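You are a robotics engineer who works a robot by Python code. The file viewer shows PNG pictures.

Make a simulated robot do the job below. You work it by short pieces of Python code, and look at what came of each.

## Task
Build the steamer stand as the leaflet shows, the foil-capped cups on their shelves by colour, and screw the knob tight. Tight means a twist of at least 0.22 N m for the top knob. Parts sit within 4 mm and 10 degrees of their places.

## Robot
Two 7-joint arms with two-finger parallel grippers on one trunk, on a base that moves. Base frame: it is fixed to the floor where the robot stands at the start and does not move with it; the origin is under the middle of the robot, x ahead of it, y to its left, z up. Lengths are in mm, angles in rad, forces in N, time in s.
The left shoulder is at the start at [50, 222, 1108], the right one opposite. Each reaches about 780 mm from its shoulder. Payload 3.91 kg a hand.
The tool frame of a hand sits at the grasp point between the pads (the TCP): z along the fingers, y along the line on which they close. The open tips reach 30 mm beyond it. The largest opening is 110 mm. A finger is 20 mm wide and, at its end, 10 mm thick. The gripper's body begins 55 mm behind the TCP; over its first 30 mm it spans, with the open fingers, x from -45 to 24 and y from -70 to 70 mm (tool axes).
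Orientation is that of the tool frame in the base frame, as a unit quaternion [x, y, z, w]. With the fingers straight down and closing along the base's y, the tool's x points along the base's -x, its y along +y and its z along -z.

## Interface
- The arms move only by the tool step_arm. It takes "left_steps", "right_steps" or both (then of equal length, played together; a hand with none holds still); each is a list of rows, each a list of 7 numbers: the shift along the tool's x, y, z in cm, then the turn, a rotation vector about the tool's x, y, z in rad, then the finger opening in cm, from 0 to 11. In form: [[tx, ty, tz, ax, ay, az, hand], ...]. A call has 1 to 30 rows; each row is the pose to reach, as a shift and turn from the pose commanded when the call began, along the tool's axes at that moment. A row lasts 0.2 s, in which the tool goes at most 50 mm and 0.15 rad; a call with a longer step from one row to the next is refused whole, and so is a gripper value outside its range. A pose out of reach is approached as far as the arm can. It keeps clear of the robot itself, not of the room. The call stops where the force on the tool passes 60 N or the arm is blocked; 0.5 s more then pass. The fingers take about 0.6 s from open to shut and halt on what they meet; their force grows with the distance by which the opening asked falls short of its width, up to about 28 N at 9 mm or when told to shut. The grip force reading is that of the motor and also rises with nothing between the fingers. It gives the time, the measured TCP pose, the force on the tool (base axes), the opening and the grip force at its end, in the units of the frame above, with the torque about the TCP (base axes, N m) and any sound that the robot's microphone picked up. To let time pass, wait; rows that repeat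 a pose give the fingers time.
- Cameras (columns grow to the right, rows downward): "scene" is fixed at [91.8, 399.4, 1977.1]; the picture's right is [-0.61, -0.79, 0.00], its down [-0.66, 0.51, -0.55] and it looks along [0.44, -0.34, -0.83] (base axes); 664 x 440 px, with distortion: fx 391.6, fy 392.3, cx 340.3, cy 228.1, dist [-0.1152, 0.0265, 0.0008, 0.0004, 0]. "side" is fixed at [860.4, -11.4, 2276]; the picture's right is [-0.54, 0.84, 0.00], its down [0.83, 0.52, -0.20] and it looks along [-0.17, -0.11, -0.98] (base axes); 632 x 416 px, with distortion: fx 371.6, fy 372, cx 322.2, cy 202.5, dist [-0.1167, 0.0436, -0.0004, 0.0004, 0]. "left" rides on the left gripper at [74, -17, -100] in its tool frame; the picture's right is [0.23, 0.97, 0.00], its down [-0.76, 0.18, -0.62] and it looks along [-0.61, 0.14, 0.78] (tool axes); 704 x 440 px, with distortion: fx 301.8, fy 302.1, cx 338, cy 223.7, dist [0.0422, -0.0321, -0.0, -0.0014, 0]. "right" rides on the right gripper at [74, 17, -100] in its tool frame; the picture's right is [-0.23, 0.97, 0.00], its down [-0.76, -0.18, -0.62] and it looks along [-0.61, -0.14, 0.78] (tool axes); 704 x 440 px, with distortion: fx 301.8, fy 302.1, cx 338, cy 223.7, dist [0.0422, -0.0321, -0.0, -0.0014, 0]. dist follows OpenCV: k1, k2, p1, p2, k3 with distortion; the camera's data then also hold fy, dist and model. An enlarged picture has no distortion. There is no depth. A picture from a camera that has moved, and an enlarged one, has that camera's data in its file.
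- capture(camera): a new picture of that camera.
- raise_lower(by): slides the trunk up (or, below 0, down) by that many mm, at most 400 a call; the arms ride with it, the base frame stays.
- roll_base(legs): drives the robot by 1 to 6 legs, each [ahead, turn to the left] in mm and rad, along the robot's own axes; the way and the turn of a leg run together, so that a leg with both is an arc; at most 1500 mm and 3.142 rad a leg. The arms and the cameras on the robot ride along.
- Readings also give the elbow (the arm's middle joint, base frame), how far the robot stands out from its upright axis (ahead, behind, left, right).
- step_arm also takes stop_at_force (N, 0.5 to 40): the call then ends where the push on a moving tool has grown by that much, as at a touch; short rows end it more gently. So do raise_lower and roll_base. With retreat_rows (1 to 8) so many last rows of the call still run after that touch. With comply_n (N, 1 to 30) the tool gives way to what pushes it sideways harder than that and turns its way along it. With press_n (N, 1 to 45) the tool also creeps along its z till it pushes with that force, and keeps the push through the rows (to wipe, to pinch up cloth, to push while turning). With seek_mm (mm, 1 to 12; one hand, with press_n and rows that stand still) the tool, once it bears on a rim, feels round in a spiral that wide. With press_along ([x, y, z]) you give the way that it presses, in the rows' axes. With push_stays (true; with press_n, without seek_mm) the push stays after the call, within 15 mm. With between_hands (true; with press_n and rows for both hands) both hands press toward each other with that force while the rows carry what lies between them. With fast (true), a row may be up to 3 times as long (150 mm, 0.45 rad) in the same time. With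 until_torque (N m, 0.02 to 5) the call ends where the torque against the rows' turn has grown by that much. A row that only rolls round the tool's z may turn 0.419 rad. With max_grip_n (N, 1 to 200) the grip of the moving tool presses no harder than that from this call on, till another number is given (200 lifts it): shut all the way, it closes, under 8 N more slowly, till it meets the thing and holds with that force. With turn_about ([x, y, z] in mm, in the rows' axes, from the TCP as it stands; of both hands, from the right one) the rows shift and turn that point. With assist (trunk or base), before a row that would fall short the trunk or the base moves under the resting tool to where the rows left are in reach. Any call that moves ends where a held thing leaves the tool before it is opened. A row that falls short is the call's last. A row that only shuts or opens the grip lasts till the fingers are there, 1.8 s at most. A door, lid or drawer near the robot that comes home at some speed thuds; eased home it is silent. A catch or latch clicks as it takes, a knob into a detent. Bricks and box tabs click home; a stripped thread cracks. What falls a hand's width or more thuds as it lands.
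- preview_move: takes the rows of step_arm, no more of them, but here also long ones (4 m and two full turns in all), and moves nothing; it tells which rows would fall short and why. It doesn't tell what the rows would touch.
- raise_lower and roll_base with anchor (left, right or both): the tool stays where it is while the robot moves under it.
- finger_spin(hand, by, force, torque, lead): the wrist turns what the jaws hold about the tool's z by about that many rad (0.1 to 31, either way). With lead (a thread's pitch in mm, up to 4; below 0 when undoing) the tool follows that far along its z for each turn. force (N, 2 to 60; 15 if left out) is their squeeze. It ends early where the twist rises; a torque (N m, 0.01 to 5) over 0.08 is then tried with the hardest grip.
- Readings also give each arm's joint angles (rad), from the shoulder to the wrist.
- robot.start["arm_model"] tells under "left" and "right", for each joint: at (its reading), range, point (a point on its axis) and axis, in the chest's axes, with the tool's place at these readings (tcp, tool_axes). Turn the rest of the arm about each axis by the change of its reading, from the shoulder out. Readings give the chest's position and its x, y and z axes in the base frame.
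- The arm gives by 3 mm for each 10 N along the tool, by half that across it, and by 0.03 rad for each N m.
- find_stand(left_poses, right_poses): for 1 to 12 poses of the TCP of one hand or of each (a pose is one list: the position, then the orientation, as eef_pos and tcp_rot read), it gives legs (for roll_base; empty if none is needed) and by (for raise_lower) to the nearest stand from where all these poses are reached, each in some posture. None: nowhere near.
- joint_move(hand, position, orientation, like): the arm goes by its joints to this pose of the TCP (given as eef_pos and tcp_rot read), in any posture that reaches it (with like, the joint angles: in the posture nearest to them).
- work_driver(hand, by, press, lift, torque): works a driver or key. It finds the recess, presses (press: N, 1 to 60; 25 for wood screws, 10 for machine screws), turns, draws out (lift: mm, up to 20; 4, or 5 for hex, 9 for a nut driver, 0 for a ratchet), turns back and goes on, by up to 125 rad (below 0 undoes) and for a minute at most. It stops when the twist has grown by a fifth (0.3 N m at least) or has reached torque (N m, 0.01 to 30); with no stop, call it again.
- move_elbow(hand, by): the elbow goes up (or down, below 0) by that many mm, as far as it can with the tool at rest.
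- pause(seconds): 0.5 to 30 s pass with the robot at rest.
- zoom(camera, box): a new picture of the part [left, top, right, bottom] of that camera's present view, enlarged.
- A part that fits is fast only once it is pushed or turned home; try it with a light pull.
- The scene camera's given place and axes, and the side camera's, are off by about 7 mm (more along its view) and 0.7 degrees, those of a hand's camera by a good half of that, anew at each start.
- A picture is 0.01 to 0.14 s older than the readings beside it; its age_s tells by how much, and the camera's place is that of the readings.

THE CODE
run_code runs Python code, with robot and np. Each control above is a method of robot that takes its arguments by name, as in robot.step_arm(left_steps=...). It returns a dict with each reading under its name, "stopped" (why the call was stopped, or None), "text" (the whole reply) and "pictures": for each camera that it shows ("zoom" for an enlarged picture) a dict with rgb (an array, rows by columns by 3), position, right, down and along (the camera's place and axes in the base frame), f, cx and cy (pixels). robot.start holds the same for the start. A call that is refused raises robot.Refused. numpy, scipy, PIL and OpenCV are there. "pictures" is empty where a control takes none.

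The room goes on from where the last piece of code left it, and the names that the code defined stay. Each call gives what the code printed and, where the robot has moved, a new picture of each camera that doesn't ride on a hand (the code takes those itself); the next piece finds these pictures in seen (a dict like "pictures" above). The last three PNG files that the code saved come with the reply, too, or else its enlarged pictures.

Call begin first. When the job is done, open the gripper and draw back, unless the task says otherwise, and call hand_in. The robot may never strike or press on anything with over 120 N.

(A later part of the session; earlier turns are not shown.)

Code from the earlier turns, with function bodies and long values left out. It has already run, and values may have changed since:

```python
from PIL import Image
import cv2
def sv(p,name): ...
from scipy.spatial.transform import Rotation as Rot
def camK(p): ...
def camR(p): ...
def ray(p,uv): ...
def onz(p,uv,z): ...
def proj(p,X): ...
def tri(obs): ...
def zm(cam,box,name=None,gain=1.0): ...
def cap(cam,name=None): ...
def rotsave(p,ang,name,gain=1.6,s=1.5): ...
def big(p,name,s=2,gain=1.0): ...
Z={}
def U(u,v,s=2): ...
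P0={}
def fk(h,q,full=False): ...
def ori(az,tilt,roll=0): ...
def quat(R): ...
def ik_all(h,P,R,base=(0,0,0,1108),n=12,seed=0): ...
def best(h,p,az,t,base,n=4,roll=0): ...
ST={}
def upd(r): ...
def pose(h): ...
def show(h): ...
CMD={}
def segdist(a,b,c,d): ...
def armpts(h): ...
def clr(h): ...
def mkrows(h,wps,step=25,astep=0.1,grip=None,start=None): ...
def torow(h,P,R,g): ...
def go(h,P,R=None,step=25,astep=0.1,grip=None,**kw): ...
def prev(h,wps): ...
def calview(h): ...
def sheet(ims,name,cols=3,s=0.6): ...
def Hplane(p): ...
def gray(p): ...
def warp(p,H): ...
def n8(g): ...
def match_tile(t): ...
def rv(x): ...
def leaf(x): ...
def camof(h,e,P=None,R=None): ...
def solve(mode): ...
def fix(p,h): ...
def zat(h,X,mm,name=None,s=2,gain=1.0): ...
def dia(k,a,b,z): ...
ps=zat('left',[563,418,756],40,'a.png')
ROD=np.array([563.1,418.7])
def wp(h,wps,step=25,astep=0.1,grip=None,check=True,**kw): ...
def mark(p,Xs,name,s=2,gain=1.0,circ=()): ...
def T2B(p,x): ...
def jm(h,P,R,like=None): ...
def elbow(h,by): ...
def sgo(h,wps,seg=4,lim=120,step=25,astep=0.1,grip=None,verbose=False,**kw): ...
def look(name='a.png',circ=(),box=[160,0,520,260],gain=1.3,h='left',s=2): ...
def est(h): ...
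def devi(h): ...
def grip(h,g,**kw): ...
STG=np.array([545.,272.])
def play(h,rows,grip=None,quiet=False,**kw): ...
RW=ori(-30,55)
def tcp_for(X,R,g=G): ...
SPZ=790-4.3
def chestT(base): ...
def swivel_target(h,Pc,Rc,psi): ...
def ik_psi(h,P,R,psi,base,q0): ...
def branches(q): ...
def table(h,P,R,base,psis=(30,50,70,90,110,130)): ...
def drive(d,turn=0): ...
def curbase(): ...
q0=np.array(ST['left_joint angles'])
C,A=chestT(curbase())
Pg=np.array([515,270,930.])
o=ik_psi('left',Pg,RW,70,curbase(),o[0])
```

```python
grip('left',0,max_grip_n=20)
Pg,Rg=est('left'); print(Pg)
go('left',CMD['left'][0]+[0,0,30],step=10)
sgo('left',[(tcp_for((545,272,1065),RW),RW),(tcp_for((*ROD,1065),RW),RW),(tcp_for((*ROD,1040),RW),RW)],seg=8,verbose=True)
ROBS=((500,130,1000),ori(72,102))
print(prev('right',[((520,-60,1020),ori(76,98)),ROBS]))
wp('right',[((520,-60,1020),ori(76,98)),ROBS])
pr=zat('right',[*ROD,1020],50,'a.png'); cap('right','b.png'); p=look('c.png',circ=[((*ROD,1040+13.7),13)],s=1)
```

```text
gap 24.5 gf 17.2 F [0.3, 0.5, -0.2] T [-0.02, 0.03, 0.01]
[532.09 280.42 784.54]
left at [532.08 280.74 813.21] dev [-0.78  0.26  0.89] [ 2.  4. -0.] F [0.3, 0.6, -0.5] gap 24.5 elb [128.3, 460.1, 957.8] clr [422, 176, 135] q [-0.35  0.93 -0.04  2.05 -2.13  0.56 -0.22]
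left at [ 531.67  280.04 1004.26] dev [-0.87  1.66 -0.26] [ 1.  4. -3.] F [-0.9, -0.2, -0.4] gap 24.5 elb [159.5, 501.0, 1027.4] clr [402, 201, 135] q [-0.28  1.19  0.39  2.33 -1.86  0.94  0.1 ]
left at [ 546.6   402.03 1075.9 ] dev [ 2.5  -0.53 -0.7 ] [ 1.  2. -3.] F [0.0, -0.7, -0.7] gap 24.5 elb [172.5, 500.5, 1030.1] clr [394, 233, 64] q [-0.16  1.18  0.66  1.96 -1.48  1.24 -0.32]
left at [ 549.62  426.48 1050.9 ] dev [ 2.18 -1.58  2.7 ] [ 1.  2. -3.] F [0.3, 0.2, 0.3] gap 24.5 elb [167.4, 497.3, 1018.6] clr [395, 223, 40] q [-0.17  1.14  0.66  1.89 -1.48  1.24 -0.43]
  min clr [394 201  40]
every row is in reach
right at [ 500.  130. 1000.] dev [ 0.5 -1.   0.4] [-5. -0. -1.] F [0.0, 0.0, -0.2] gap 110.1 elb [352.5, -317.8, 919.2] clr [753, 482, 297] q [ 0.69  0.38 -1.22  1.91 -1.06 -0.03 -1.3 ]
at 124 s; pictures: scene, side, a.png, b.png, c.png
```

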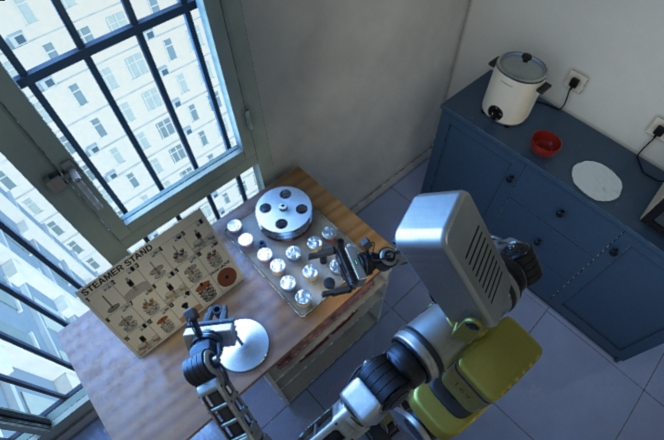

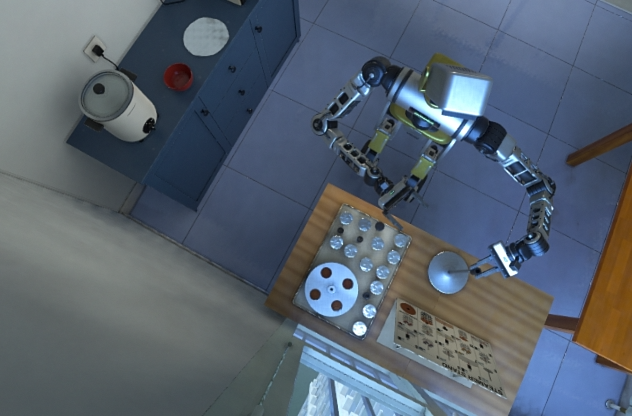

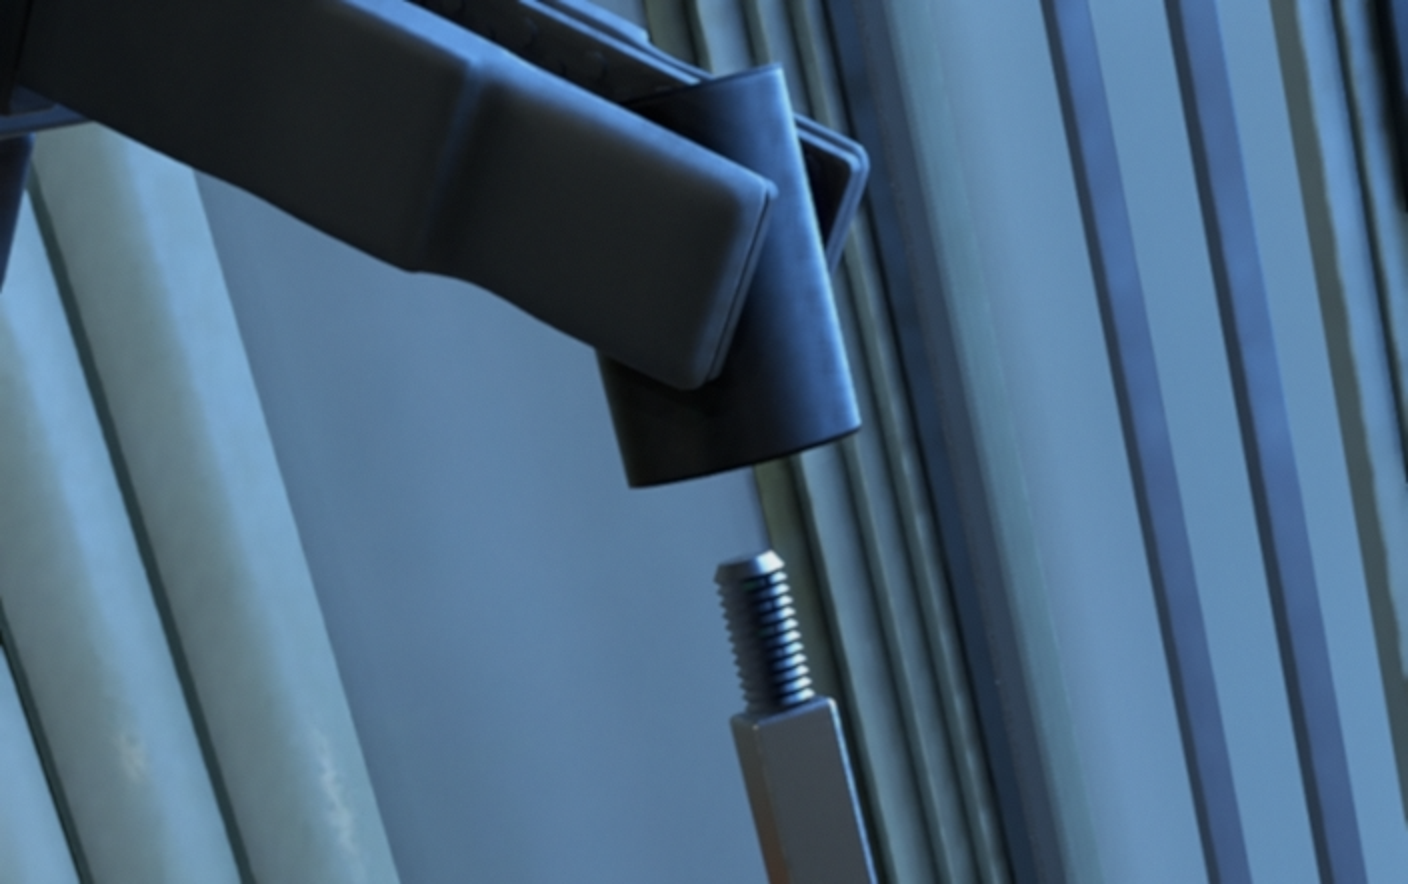

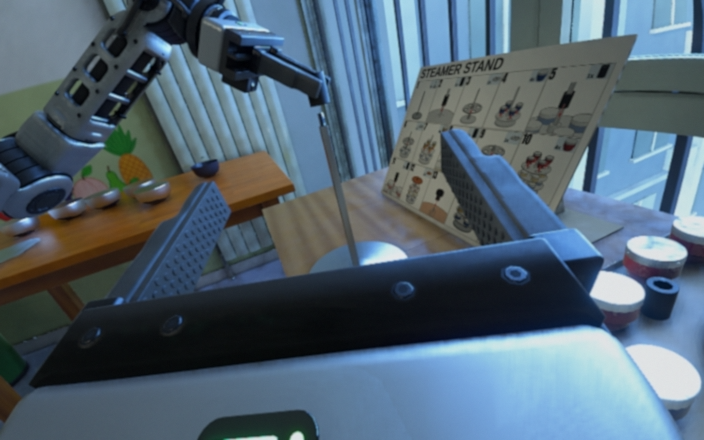

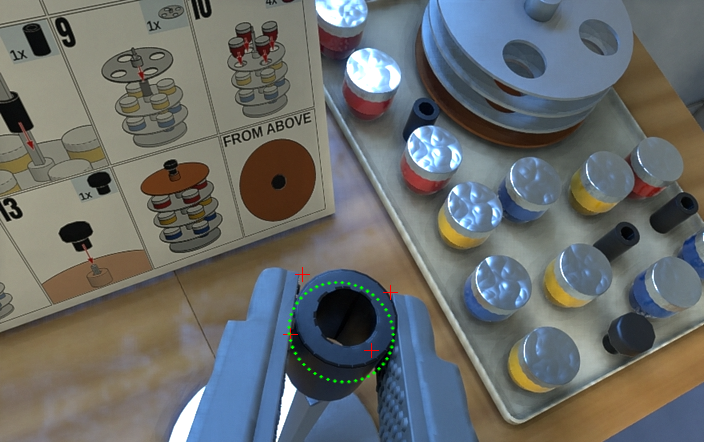

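```python
def vrect(p,xy,w,z0,z1,k=8):
    d=np.r_[np.array(xy)-p['position'][:2],0]; d/=np.linalg.norm(d); e=np.array([d[1],-d[0],0])
    K,_=camK(p); H=K@camR(p)@np.c_[e/k,np.array([0,0,-1.])/k,np.r_[xy,z1]-e*w-p['position']]
    im=cv2.warpPerspective(p['rgb'],H,(int(2*w*k)+1,int((z1-z0)*k)+1),flags=cv2.INTER_CUBIC|cv2.WARP_INVERSE_MAP)
    return im,e
def vshow(ps,name,w=25,z0=975,z1=1060,k=9,xy=None,gain=1.4,lines=(0,)):
    xy=ROD if xy is None else xy; ims=[]
    for p in ps:
        im,e=vrect(p,xy,w,z0,z1,k); im=np.clip(im*float(gain),0,255).astype('uint8').copy()
        for l in lines: im[::4,int(round((w+l)*k))]=(255,0,0)
        for z in range(int(np.ceil(z0/10))*10,int(z1),10):
            y=int((z1-z)*k); im[y,:12]=(255,255,0); cv2.putText(im,str(z),(14,y+4),0,0.4,(255,255,0),1)
        cv2.putText(im,p['h']+' e=%.2f,%.2f'%tuple(e[:2]),(60,14),0,0.45,(0,255,0),1); ims.append(im)
    Image.fromarray(np.hstack(ims)).save(name)
def edges(p,za,zb,r,c=0,tol=2.5,xy=None,k=10):
    xy=ROD if xy is None else xy; w=r+abs(c)+tol+3
    im,e=vrect(p,xy,w,za,zb,k); g=cv2.GaussianBlur(im.astype('float32'),(0,0),1.5).mean(0)
    gr=np.linalg.norm(np.gradient(g,axis=0),axis=1); x=np.arange(len(gr))/k-w; o=[]
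    for s in(-1,1):
        i=np.where(np.abs(x-(c+s*r))<tol)[0]; j=i[gr[i].argmax()]
        a,b,c_=gr[j-1:j+2]; o.append(x[j]+np.clip(0.5*(a-c_)/(a-2*b+c_-1e-9),-.5,.5)/k)
    return (o[0]+o[1])/2,o[1]-o[0],e[:2]
pl=zat('left',[*ROD,1020],25); pd=zat('side',[*ROD,1020],25)
vshow([pr,pl,pd],'a.png',lines=(-13,0,13))
print(edges(pr,1020,1024,13),edges(pr,975,988,6),edges(pr,996,1004,4))
```

```text
(np.float64(1.8398807657882568), np.float64(27.0607732091099), array([ 0.98, -0.18])) (np.float64(0.8482716827653354), np.float64(11.928883445076645), array([ 0.98, -0.18])) (np.float64(0.8363223410211504), np.float64(7.345719313435256), array([ 0.98, -0.18]))
at 124 s; pictures: a.png
```

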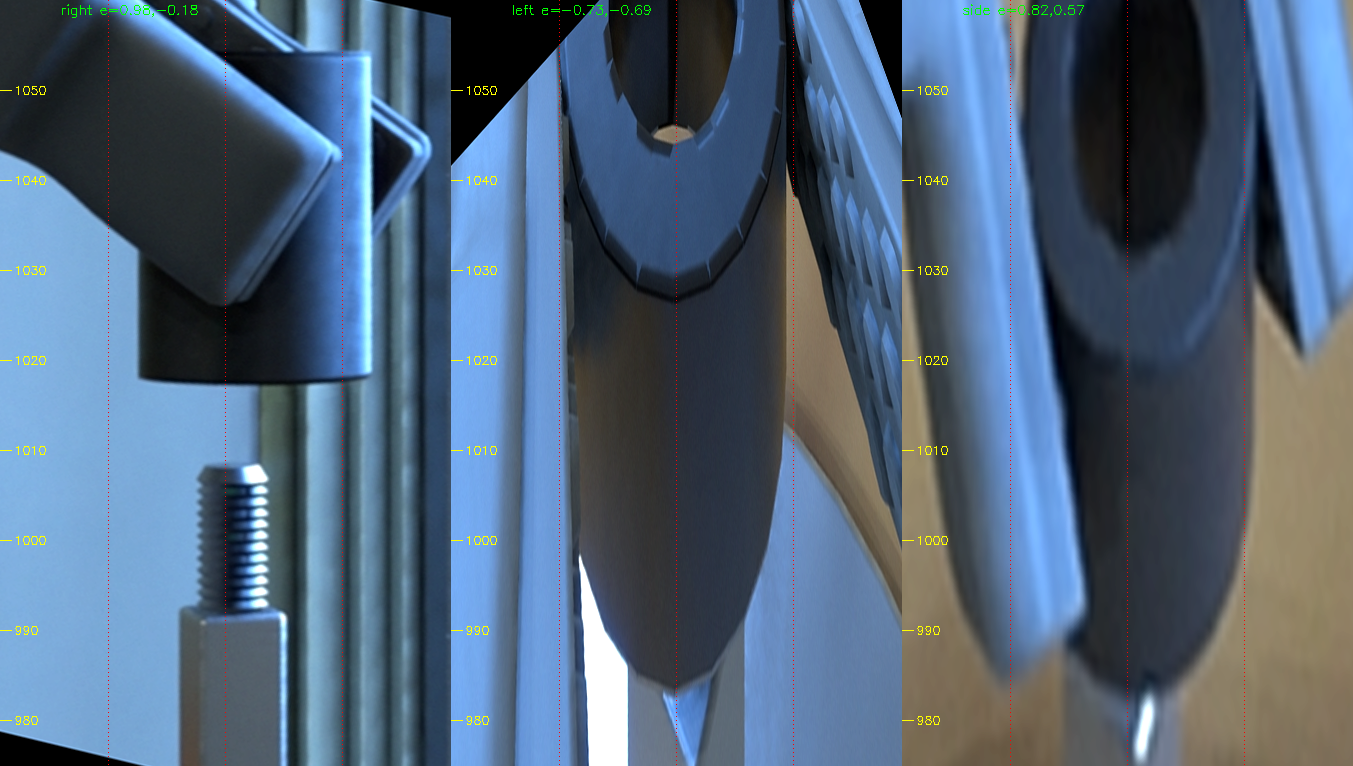

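```python
def rel(h,d,step=10,**kw): return go(h,CMD[h][0]+np.array(d,float),step=step,**kw)
rel('left',(-2.5,0,-5),step=3)
rel('left',(0,0,-16),step=2,stop_at_force=3)
def views(z,mm=40): return zat('right',[*ROD,z],mm),zat('left',[*ROD,z],25),zat('side',[*ROD,z],25)
V=views(1000); vshow(V,'a.png',z0=955,z1=1040,lines=(-13,0,13))
```

```text
left at [ 547.12  426.48 1045.9 ] dev [ 0.28 -0.58  1.8 ] [-0.  4. -4.] F [-0.5, -0.7, -0.5] gap 24.5 elb [163.5, 496.9, 1011.5] clr [397, 222, 36] q [-0.19  1.11  0.67  1.9  -1.49  1.25 -0.44]
left at [ 547.12  426.48 1029.9 ] dev [ 0.98 -0.18  0.8 ] [ 1.  4. -3.] F [0.6, 0.1, 0.0] gap 24.5 elb [160.7, 489.1, 1005.9] clr [401, 212, 22] q [-0.22  1.09  0.67  1.9  -1.5   1.22 -0.47]
at 127 s; pictures: scene, side, a.png
```

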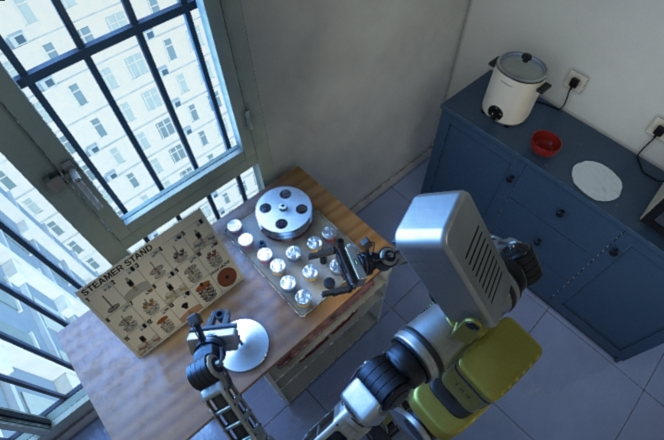

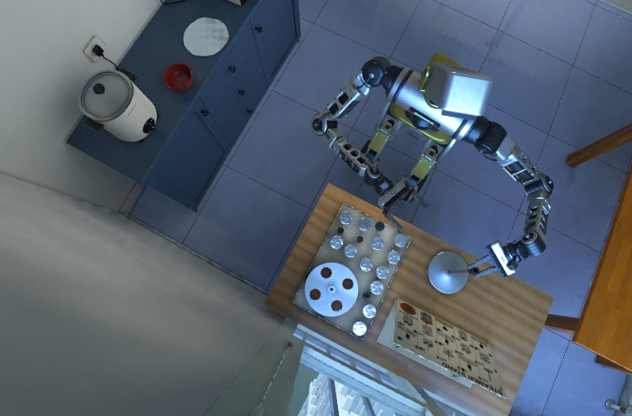

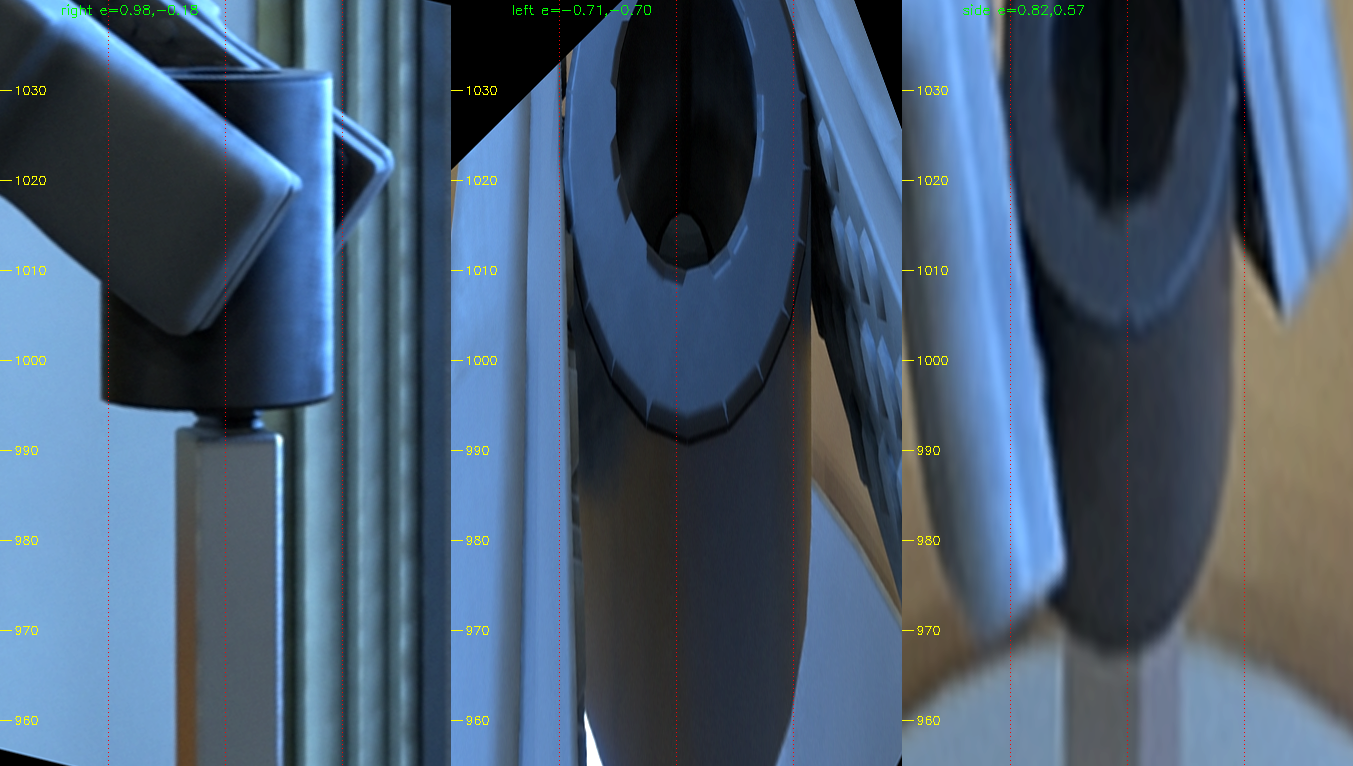

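```python
def centre(p,za,zb,r,tol=5,rt=0.5,xy=None,k=10,c=0):
    xy=ROD if xy is None else xy; w=r+tol+abs(c)+3
    im,e=vrect(p,xy,w,za,zb,k); g=cv2.GaussianBlur(im.astype('float32'),(0,0),1.5).mean(0)
    gr=np.linalg.norm(np.gradient(np.log(g+15),axis=0),axis=1); x=np.arange(len(gr))/k-w
    cs=np.arange(c-tol,c+tol,0.05); rs=np.arange(r-rt,r+rt+.01,0.05)
    sc=np.sqrt(np.interp(cs[:,None]-rs,x,gr)*np.interp(cs[:,None]+rs,x,gr))
    i,j=np.unravel_index(sc.argmax(),sc.shape); return round(float(cs[i]),2),round(float(2*rs[j]),2),e[:2]
def rodr(p):
    d=ROD-p['position'][:2]; a=np.arctan2(d[1],d[0])-np.radians(5.5); return 5*(abs(np.cos(a))+abs(np.sin(a)))-0.15
print(centre(V[0],998,1001,13),centre(V[0],970,988,rodr(V[0])),centre(V[2],1028,1036,13),centre(V[2],945,962,rodr(V[2])))
rel('left',(1.1,-0.7,-0.5))
V=views(1000); vshow(V,'a.png',z0=955,z1=1040,lines=(-13,0,13))
print(centre(V[0],998,1001,13),centre(V[0],970,988,rodr(V[0])),centre(V[2],1028,1036,13),centre(V[2],945,962,rodr(V[2])))
```

```text
(-0.85, 25.7, array([ 0.98, -0.18])) (0.5, 11.95, array([ 0.98, -0.18])) (-0.45, 26.7, array([0.82, 0.57])) (-0.5, 12.91, array([0.82, 0.57]))
left at [ 548.22  425.78 1029.4 ] dev [ 1.68  0.52 -0.8 ] [ 1.  4. -3.] F [0.1, 0.6, -0.5] gap 24.5 elb [160.7, 489.1, 1005.9] clr [401, 210, 20] q [-0.22  1.09  0.66  1.9  -1.5   1.22 -0.47]
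(-0.25, 25.9, array([ 0.98, -0.18])) (0.1, 11.95, array([ 0.98, -0.18])) (-0.25, 26.1, array([0.82, 0.57])) (-0.55, 13.01, array([0.82, 0.57]))
at 128 s; pictures: scene, side, a.png
```

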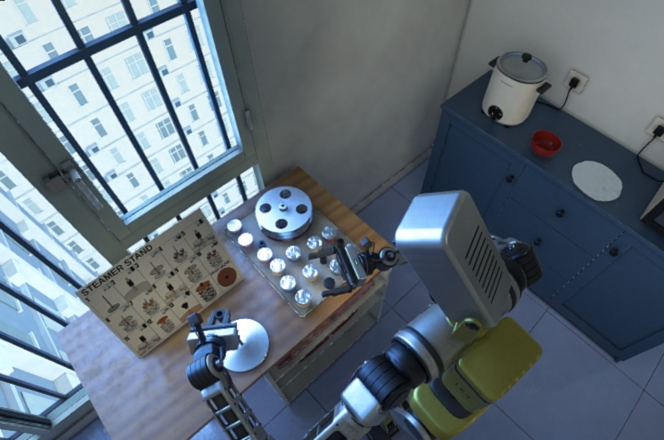

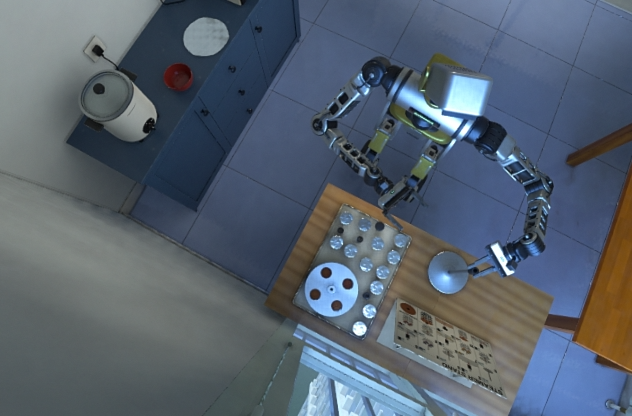

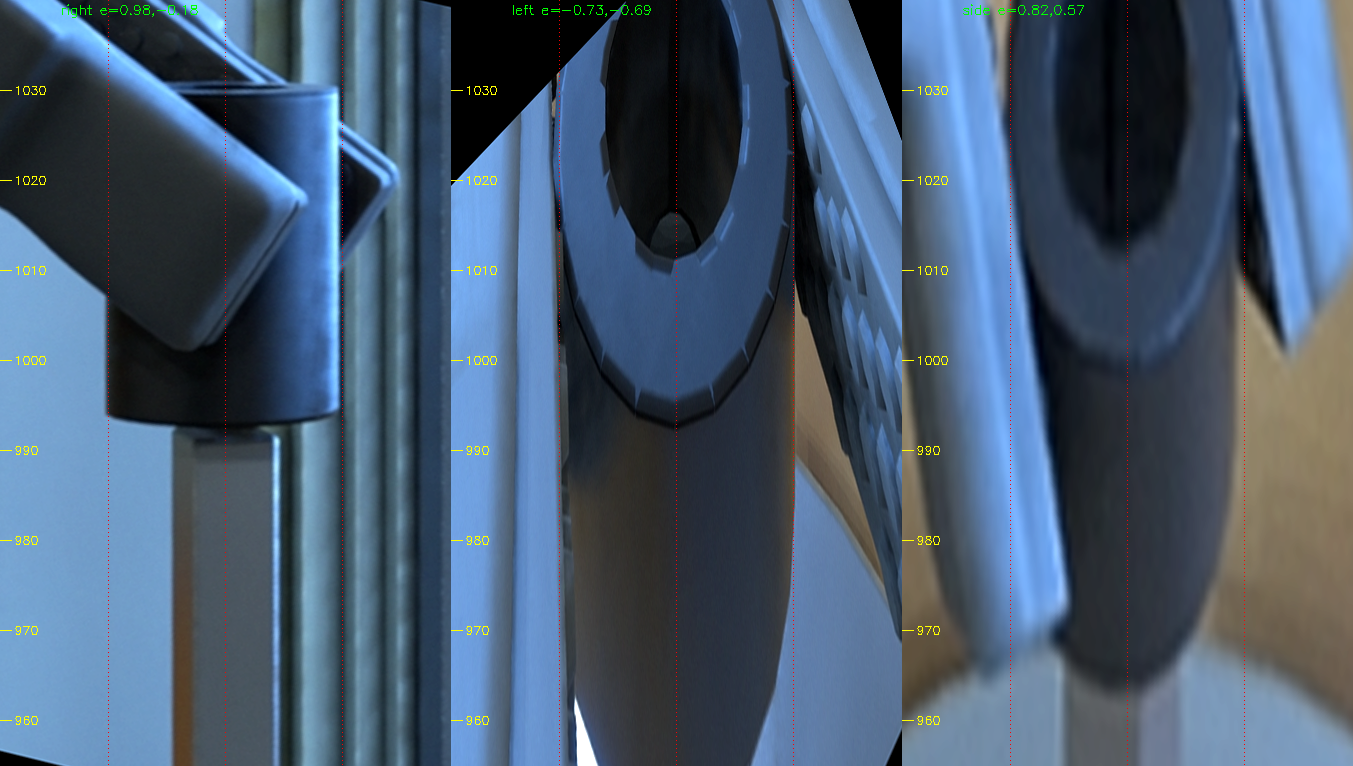

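```python
ok=rel('left',(0.2,0,-14),step=1.5,stop_at_force=3)
if ok: ok=rel('left',(0,0,-40),step=4,stop_at_force=3)
pr=zat('right',[*ROD,1020],130,'a.png',gain=1.4)
```

```text
left at [ 548.42  425.78 1015.4 ] dev [-0.02 -1.28  0.7 ] [ 2.  2. -0.] F [-0.1, -0.6, -0.5] gap 24.5 elb [152.4, 485.1, 998.6] clr [403, 203, 15] q [-0.24  1.06  0.65  1.9  -1.52  1.2  -0.49]
left at [548.42 425.78 975.4 ] dev [ 1.48 -1.18  0.3 ] [ 1.  2. -3.] F [0.3, -0.2, -0.4] gap 24.5 elb [145.3, 479.9, 982.5] clr [409, 183, 14] q [-0.27  0.99  0.6   1.89 -1.56  1.15 -0.56]
at 132 s; pictures: scene, side, a.png
```

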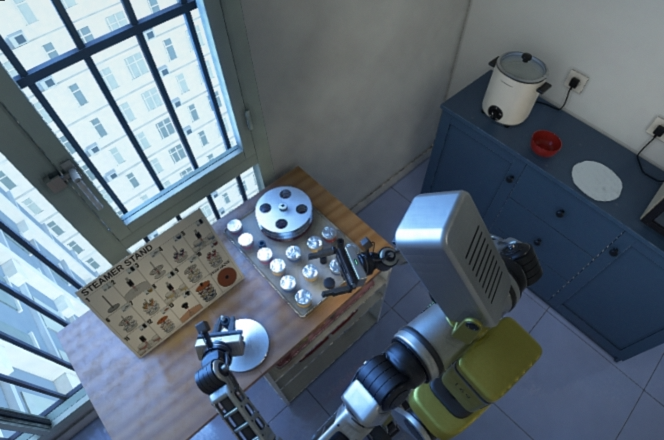

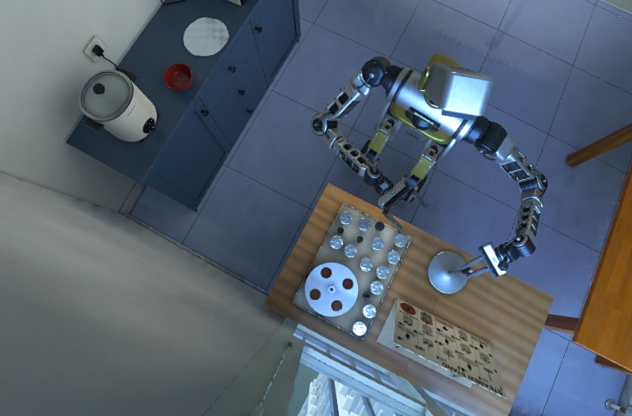

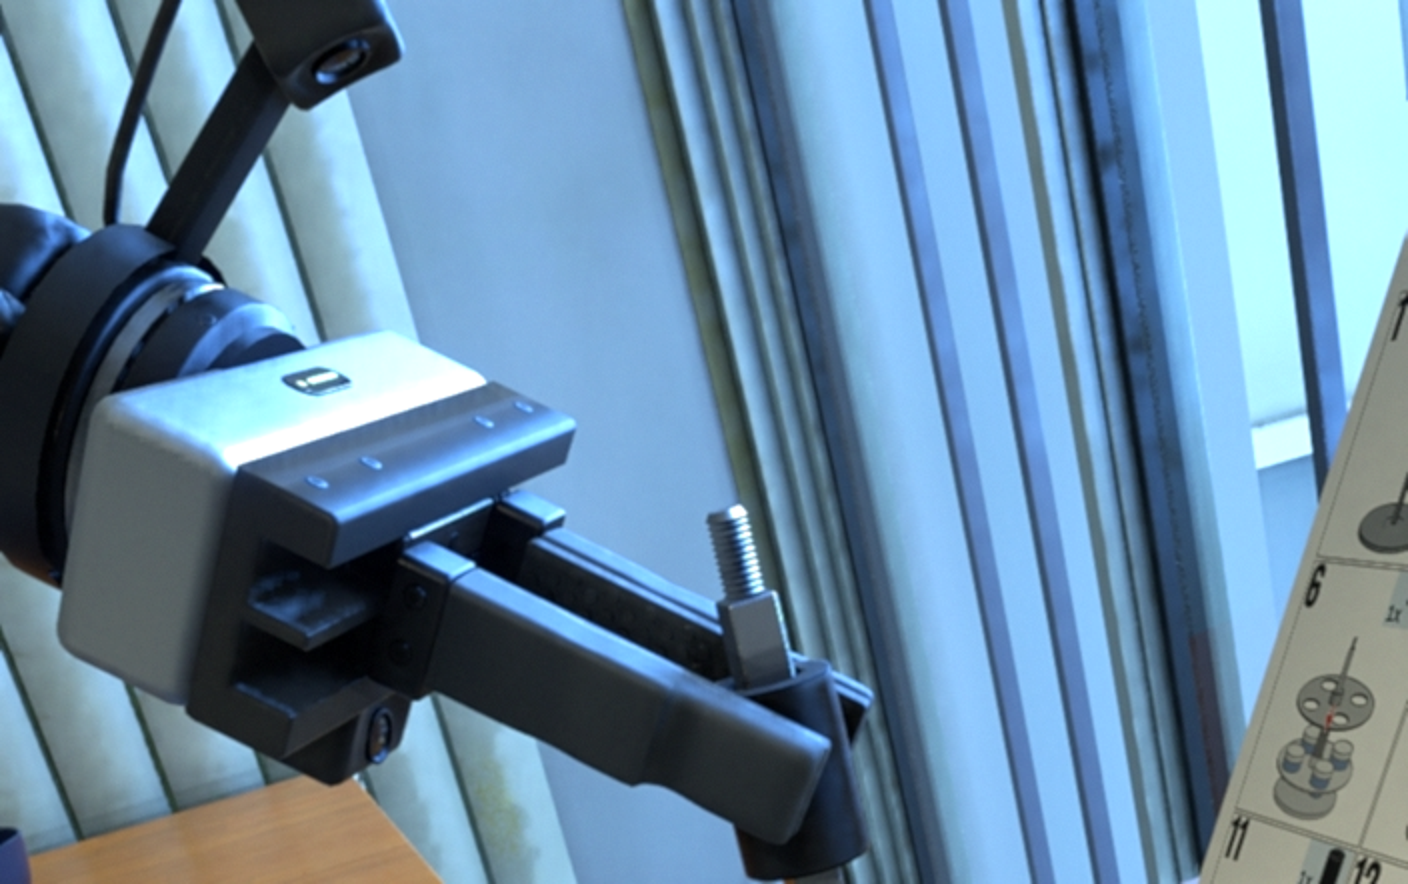

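```python
def slide(z,seg=45,f=3.5):
    while CMD['left'][0][2]>z+0.01:
        P=CMD['left'][0].copy(); P[2]=max(z,P[2]-seg)
        if not go('left',P,step=4.5,stop_at_force=f): return False
    return True
ok=slide(802)
if ok: ok=rel('left',(0,0,-18),step=1.5,stop_at_force=3)
V=views(780,60); vshow(V,'a.png',w=40,z0=735,z1=835,k=5.5,lines=(0,))
```

```text
left at [548.42 425.78 930.4 ] dev [-0.22 -1.08  0.1 ] [ 1.  4. -3.] F [-0.1, -0.6, 0.1] gap 24.5 elb [138.9, 467.5, 963.0] clr [415, 172, 16] q [-0.29  0.92  0.54  1.85 -1.59  1.08 -0.66]
left at [548.42 425.78 885.4 ] dev [-0.12  0.92 -0.6 ] [ 1.  4. -3.] F [-0.9, 0.5, -0.8] gap 24.5 elb [131.6, 451.9, 949.7] clr [418, 171, 16] q [-0.29  0.86  0.47  1.79 -1.61  1.02 -0.77]
left at [548.42 425.78 840.4 ] dev [ 0.58  1.32 -0.1 ] [ 3.  1. -2.] F [0.0, 0.6, -0.6] gap 24.5 elb [136.1, 441.3, 933.4] clr [419, 170, 15] q [-0.28  0.8   0.4   1.7  -1.61  0.97 -0.89]
left at [548.42 425.78 802.  ] dev [ 1.18 -0.18  0.  ] [ 1.  4. -3.] F [-0.4, 0.4, -0.2] gap 24.5 elb [137.3, 431.4, 920.7] clr [419, 169, 14] q [-0.25  0.75  0.34  1.61 -1.61  0.93 -0.99]
touch in row 4 at [549.38 425.63 800.5 ] cmd [548.42 425.78 800.5 ] F [0.1, -0.5, 0.3] T [0.02, 0.0, 0.01] []
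at 143 s; pictures: scene, side, a.png
```

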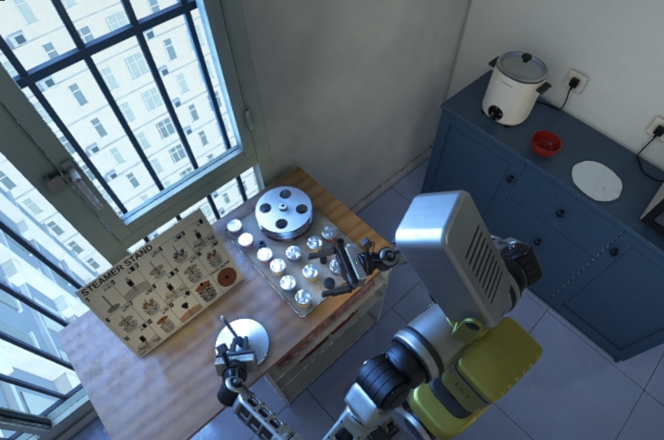

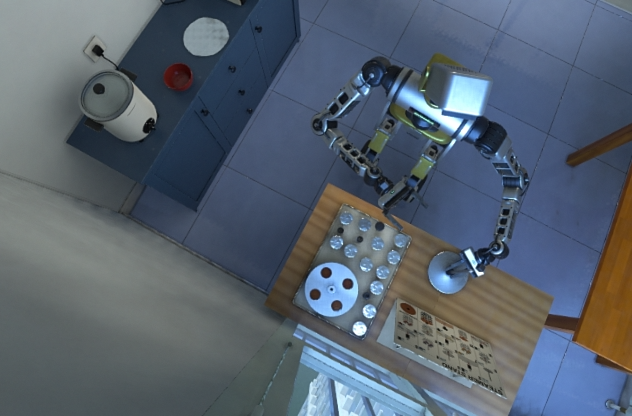

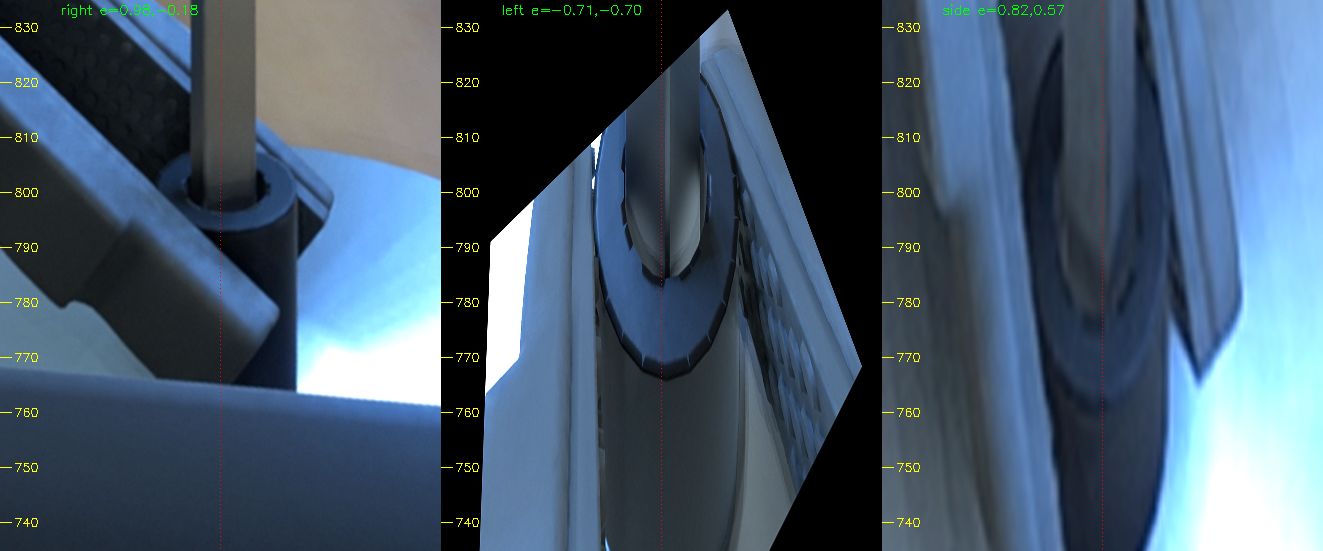

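```python
def atxy(p,uv,xy):
    o,v=ray(p,uv); t=np.dot(np.array(xy)-o[:2],v[:2])/np.dot(v[:2],v[:2]); return o+v*t
cn=lambda a: ROD+7.0*np.array([np.cos(np.radians(a)),np.sin(np.radians(a))])
print(atxy(ps,U(705,477),cn(140.5)),atxy(Z['sc3'],U(635,507),cn(140.5)),atxy(Z['sc3'],U(662,485),cn(230.5)),atxy(Z['sd3'],U(558,402),cn(320.5)))
ok=rel('left',(0,0,-4),step=1,stop_at_force=5)
pd=zat('scene',[*ROD,770],25,'a.png',gain=1.2)
```

```text
[557.93 423.42 767.87] [557.76 422.04 764.49] [558.65 413.3  763.9 ] [567.49 413.55 765.71]
touch in row 4 at [548.56 426.97 800.89] cmd [548.42 425.78 800.5 ] F [-0.2, -0.6, -0.1] T [-0.01, 0.02, 0.0] []
at 145 s; pictures: scene, side, a.png
```

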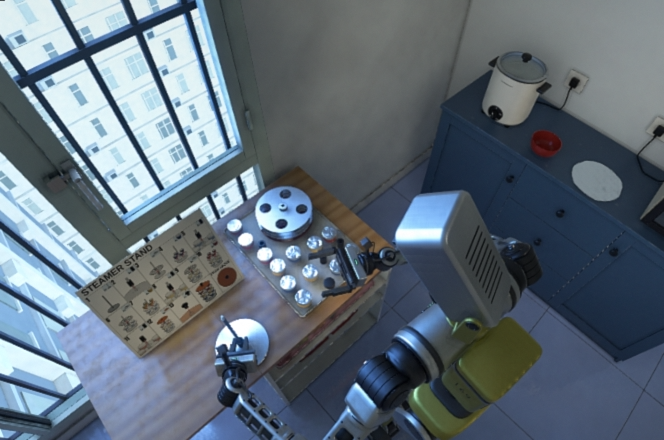

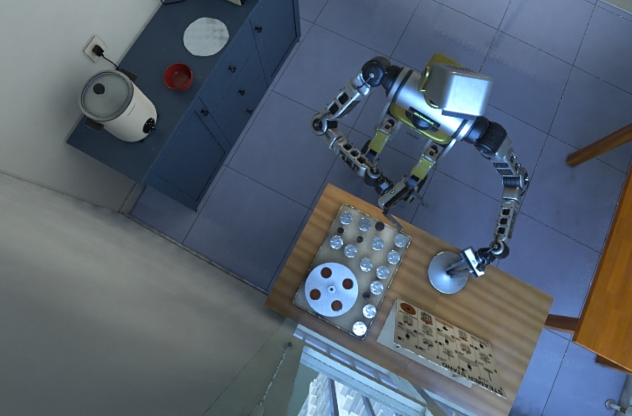

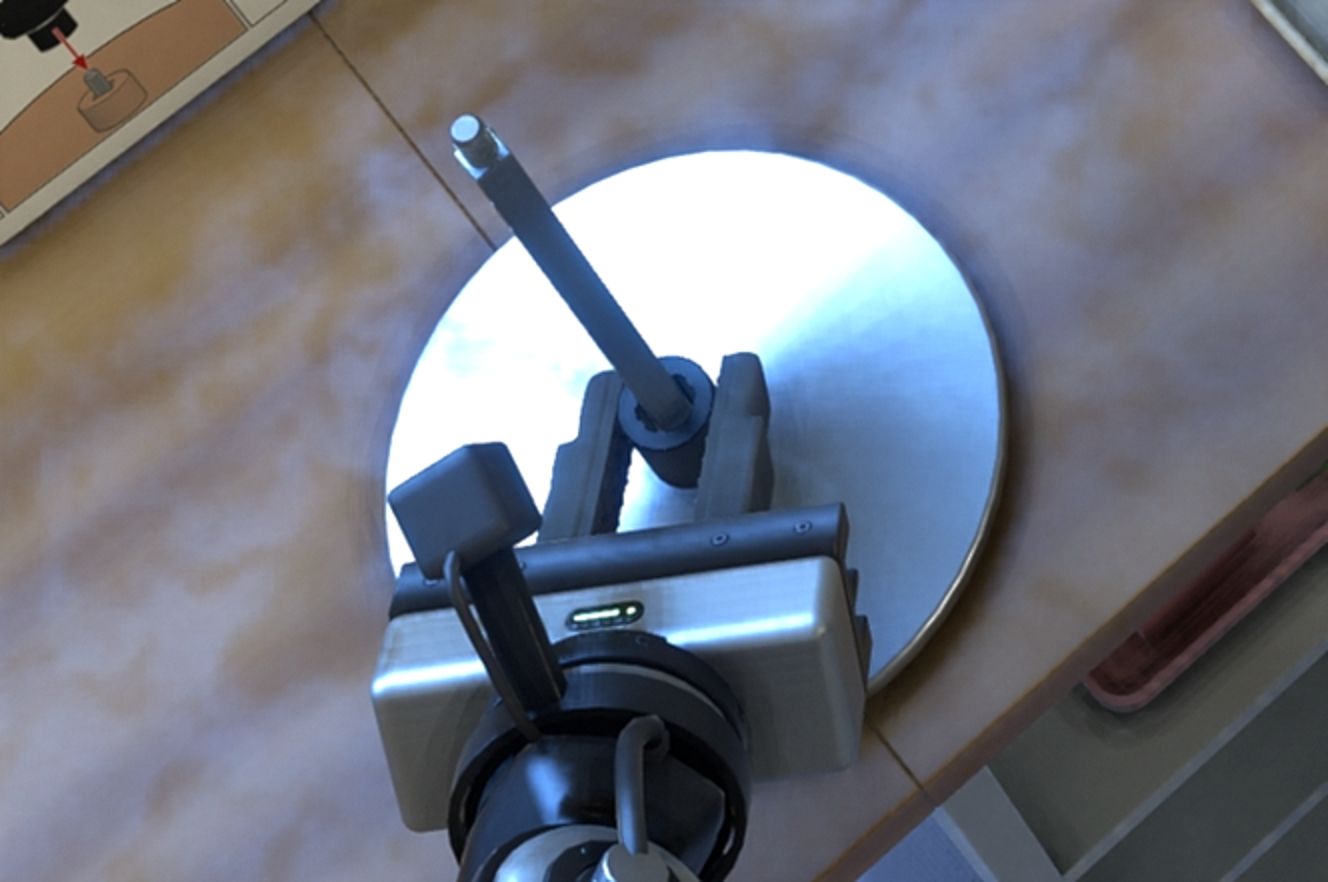

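```python
grip('left',4.6)
BK=-np.array([np.cos(np.radians(-30)),np.sin(np.radians(-30)),0])
rel('left',BK*45+[0,0,25],step=8)
RPARK=((490,-230,1040),ori(82,92))
wp('right',[((500,-60,1020),ori(76,98)),RPARK])
sgo('left',[((505,400,900),RW),((520,280,930),RW),((640,150,940),RW),((790,60,930),RW)],seg=5,verbose=True)
```

```text
gap 46.4 gf 0.0 F [0.0, 0.0, 0.3] T [0.01, -0.03, 0.03]
left at [509.45 448.28 825.5 ] dev [ 0.45  1.02 -0.9 ] [ 2. -1. -2.] F [-0.6, -0.2, 0.4] gap 46.4 elb [102.3, 433.3, 936.3] clr [436, 216, 60] q [-0.42  0.76  0.52  1.69 -1.52  0.99 -1.03]
right at [ 490. -230. 1040.] dev [ 2.8 -1.6  1.5] [-6. -4. -2.] F [0.5, 0.1, 0.3] gap 110.1 elb [190.8, -498.5, 1025.1] clr [764, 845, 655] q [ 0.04  1.2  -0.11  1.91 -0.37  1.09 -1.52]
left at [508. 376. 906.] dev [-0.5  2.3 -0.9] [ 3. -1.  1.] F [0.1, -0.4, 0.0] gap 46.4 elb [90.1, 445.1, 955.1] clr [441, 194, 70] q [-0.52  0.82  0.59  2.08 -1.68  0.97 -0.59]
left at [535.   263.75 931.25] dev [ 1.1  -1.25  0.15] [ 3.  1. -2.] F [-0.1, -0.9, -0.1] gap 46.4 elb [152.1, 452.8, 943.2] clr [407, 182, 149] q [-0.21  0.87  0.17  2.3  -2.12  0.98 -0.05]
left at [610.  182.5 937.5] dev [ 0.5  0.5 -2.6] [ 1.  2. -3.] F [-0.2, -0.3, -0.4] gap 46.4 elb [258.7, 399.6, 912.1] clr [304, 183, 184] q [ 0.3   0.66 -0.28  2.12 -2.4   1.14  0.1 ]
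left at [696.25 116.25 936.25] dev [ 1.75 -0.25 -0.05] [ 2. -1. -2.] F [-0.3, -0.4, 0.3] gap 46.4 elb [341.3, 326.5, 916.4] clr [238, 192, 228] q [ 0.61  0.4  -0.47  1.75 -2.53  1.13  0.07]
left at [790.  60. 930.] dev [-2.2 -1.3  0.7] [ 3.  1. -2.] F [-0.7, -1.0, -0.6] gap 46.4 elb [403.4, 259.6, 955.7] clr [224, 213, 298] q [ 0.87  0.17 -0.56  1.23 -2.55  0.96 -0.03]
  min clr [224 182  70]
at 157 s; pictures: scene, side
```

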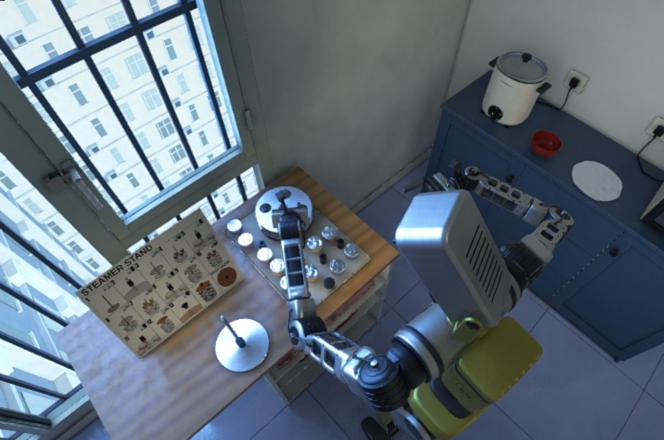

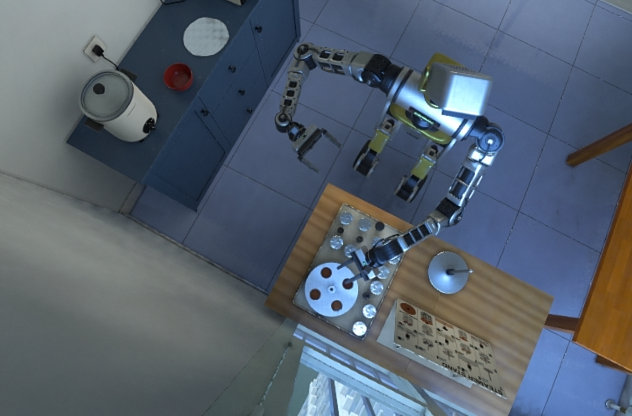

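```python
drive(55)
HUB=np.array([872.9,43.7]); HZ=845.7
wp('left',[(tcp_for((*HUB,HZ+30),RW),RW)],step=12)
p=look(circ=[((*HUB,HZ),14.7),((*HUB,HZ-18),14.7),((*HUB,HZ-18),102)]+[(P0[k],22) for k in('h1','h2','h3','h4')],gain=1.0)
```

```text
drive None [174.5, -2.1, -0.007] yaw -0.0016 dev [-1.85 -1.24 -0.26] [ 3.59 -2.57  2.33]
left at [859.42  51.48 886.6 ] dev [-3.52 -2.68 -1.  ] [-0. -3. -3.] F [0.2, 0.1, -0.3] gap 46.4 elb [460.4, 240.9, 953.5] clr [204, 202, 332] q [ 0.87  0.12 -0.59  1.05 -2.54  0.81 -0.1 ]
at 160 s; pictures: scene, side, a.png
```

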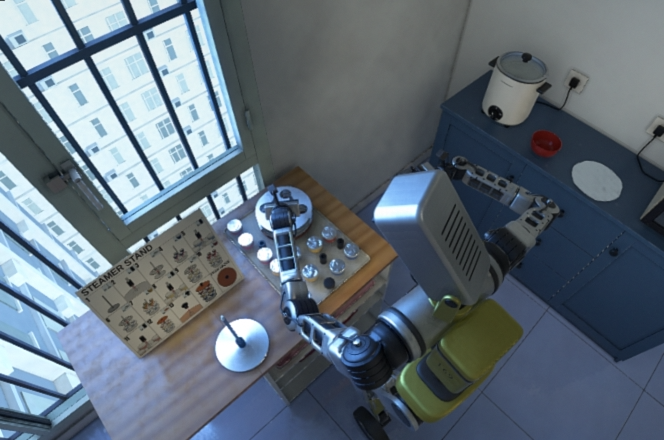

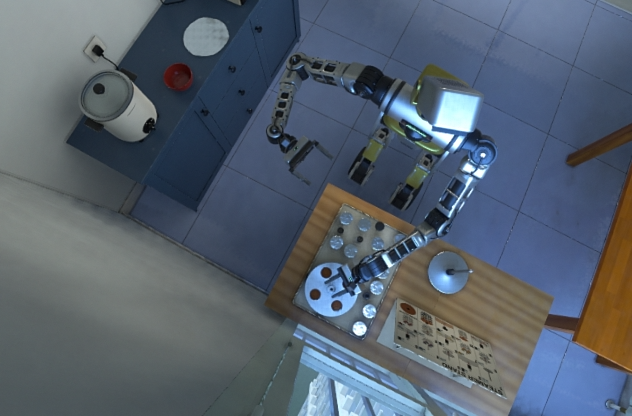

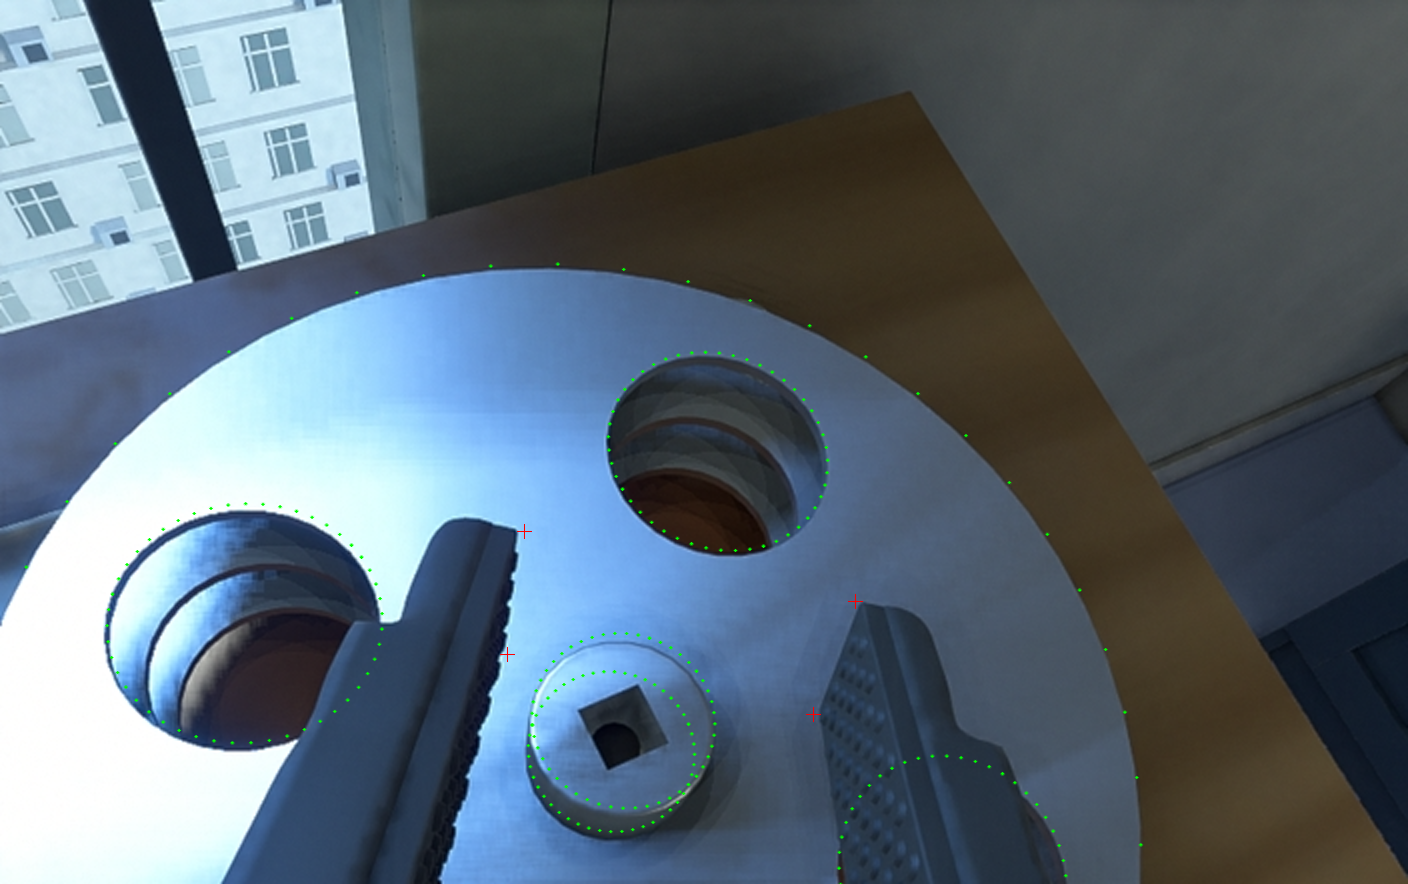

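```python
p=zat('left',[*HUB,HZ],10,'a.png',gain=1.6)
p2=zat('left',[*HUB,HZ],200)
big(zat('right',[*HUB,800],80),'b.png',gain=1.4)
```

```text
at 160 s; pictures: a.png, b.png
```

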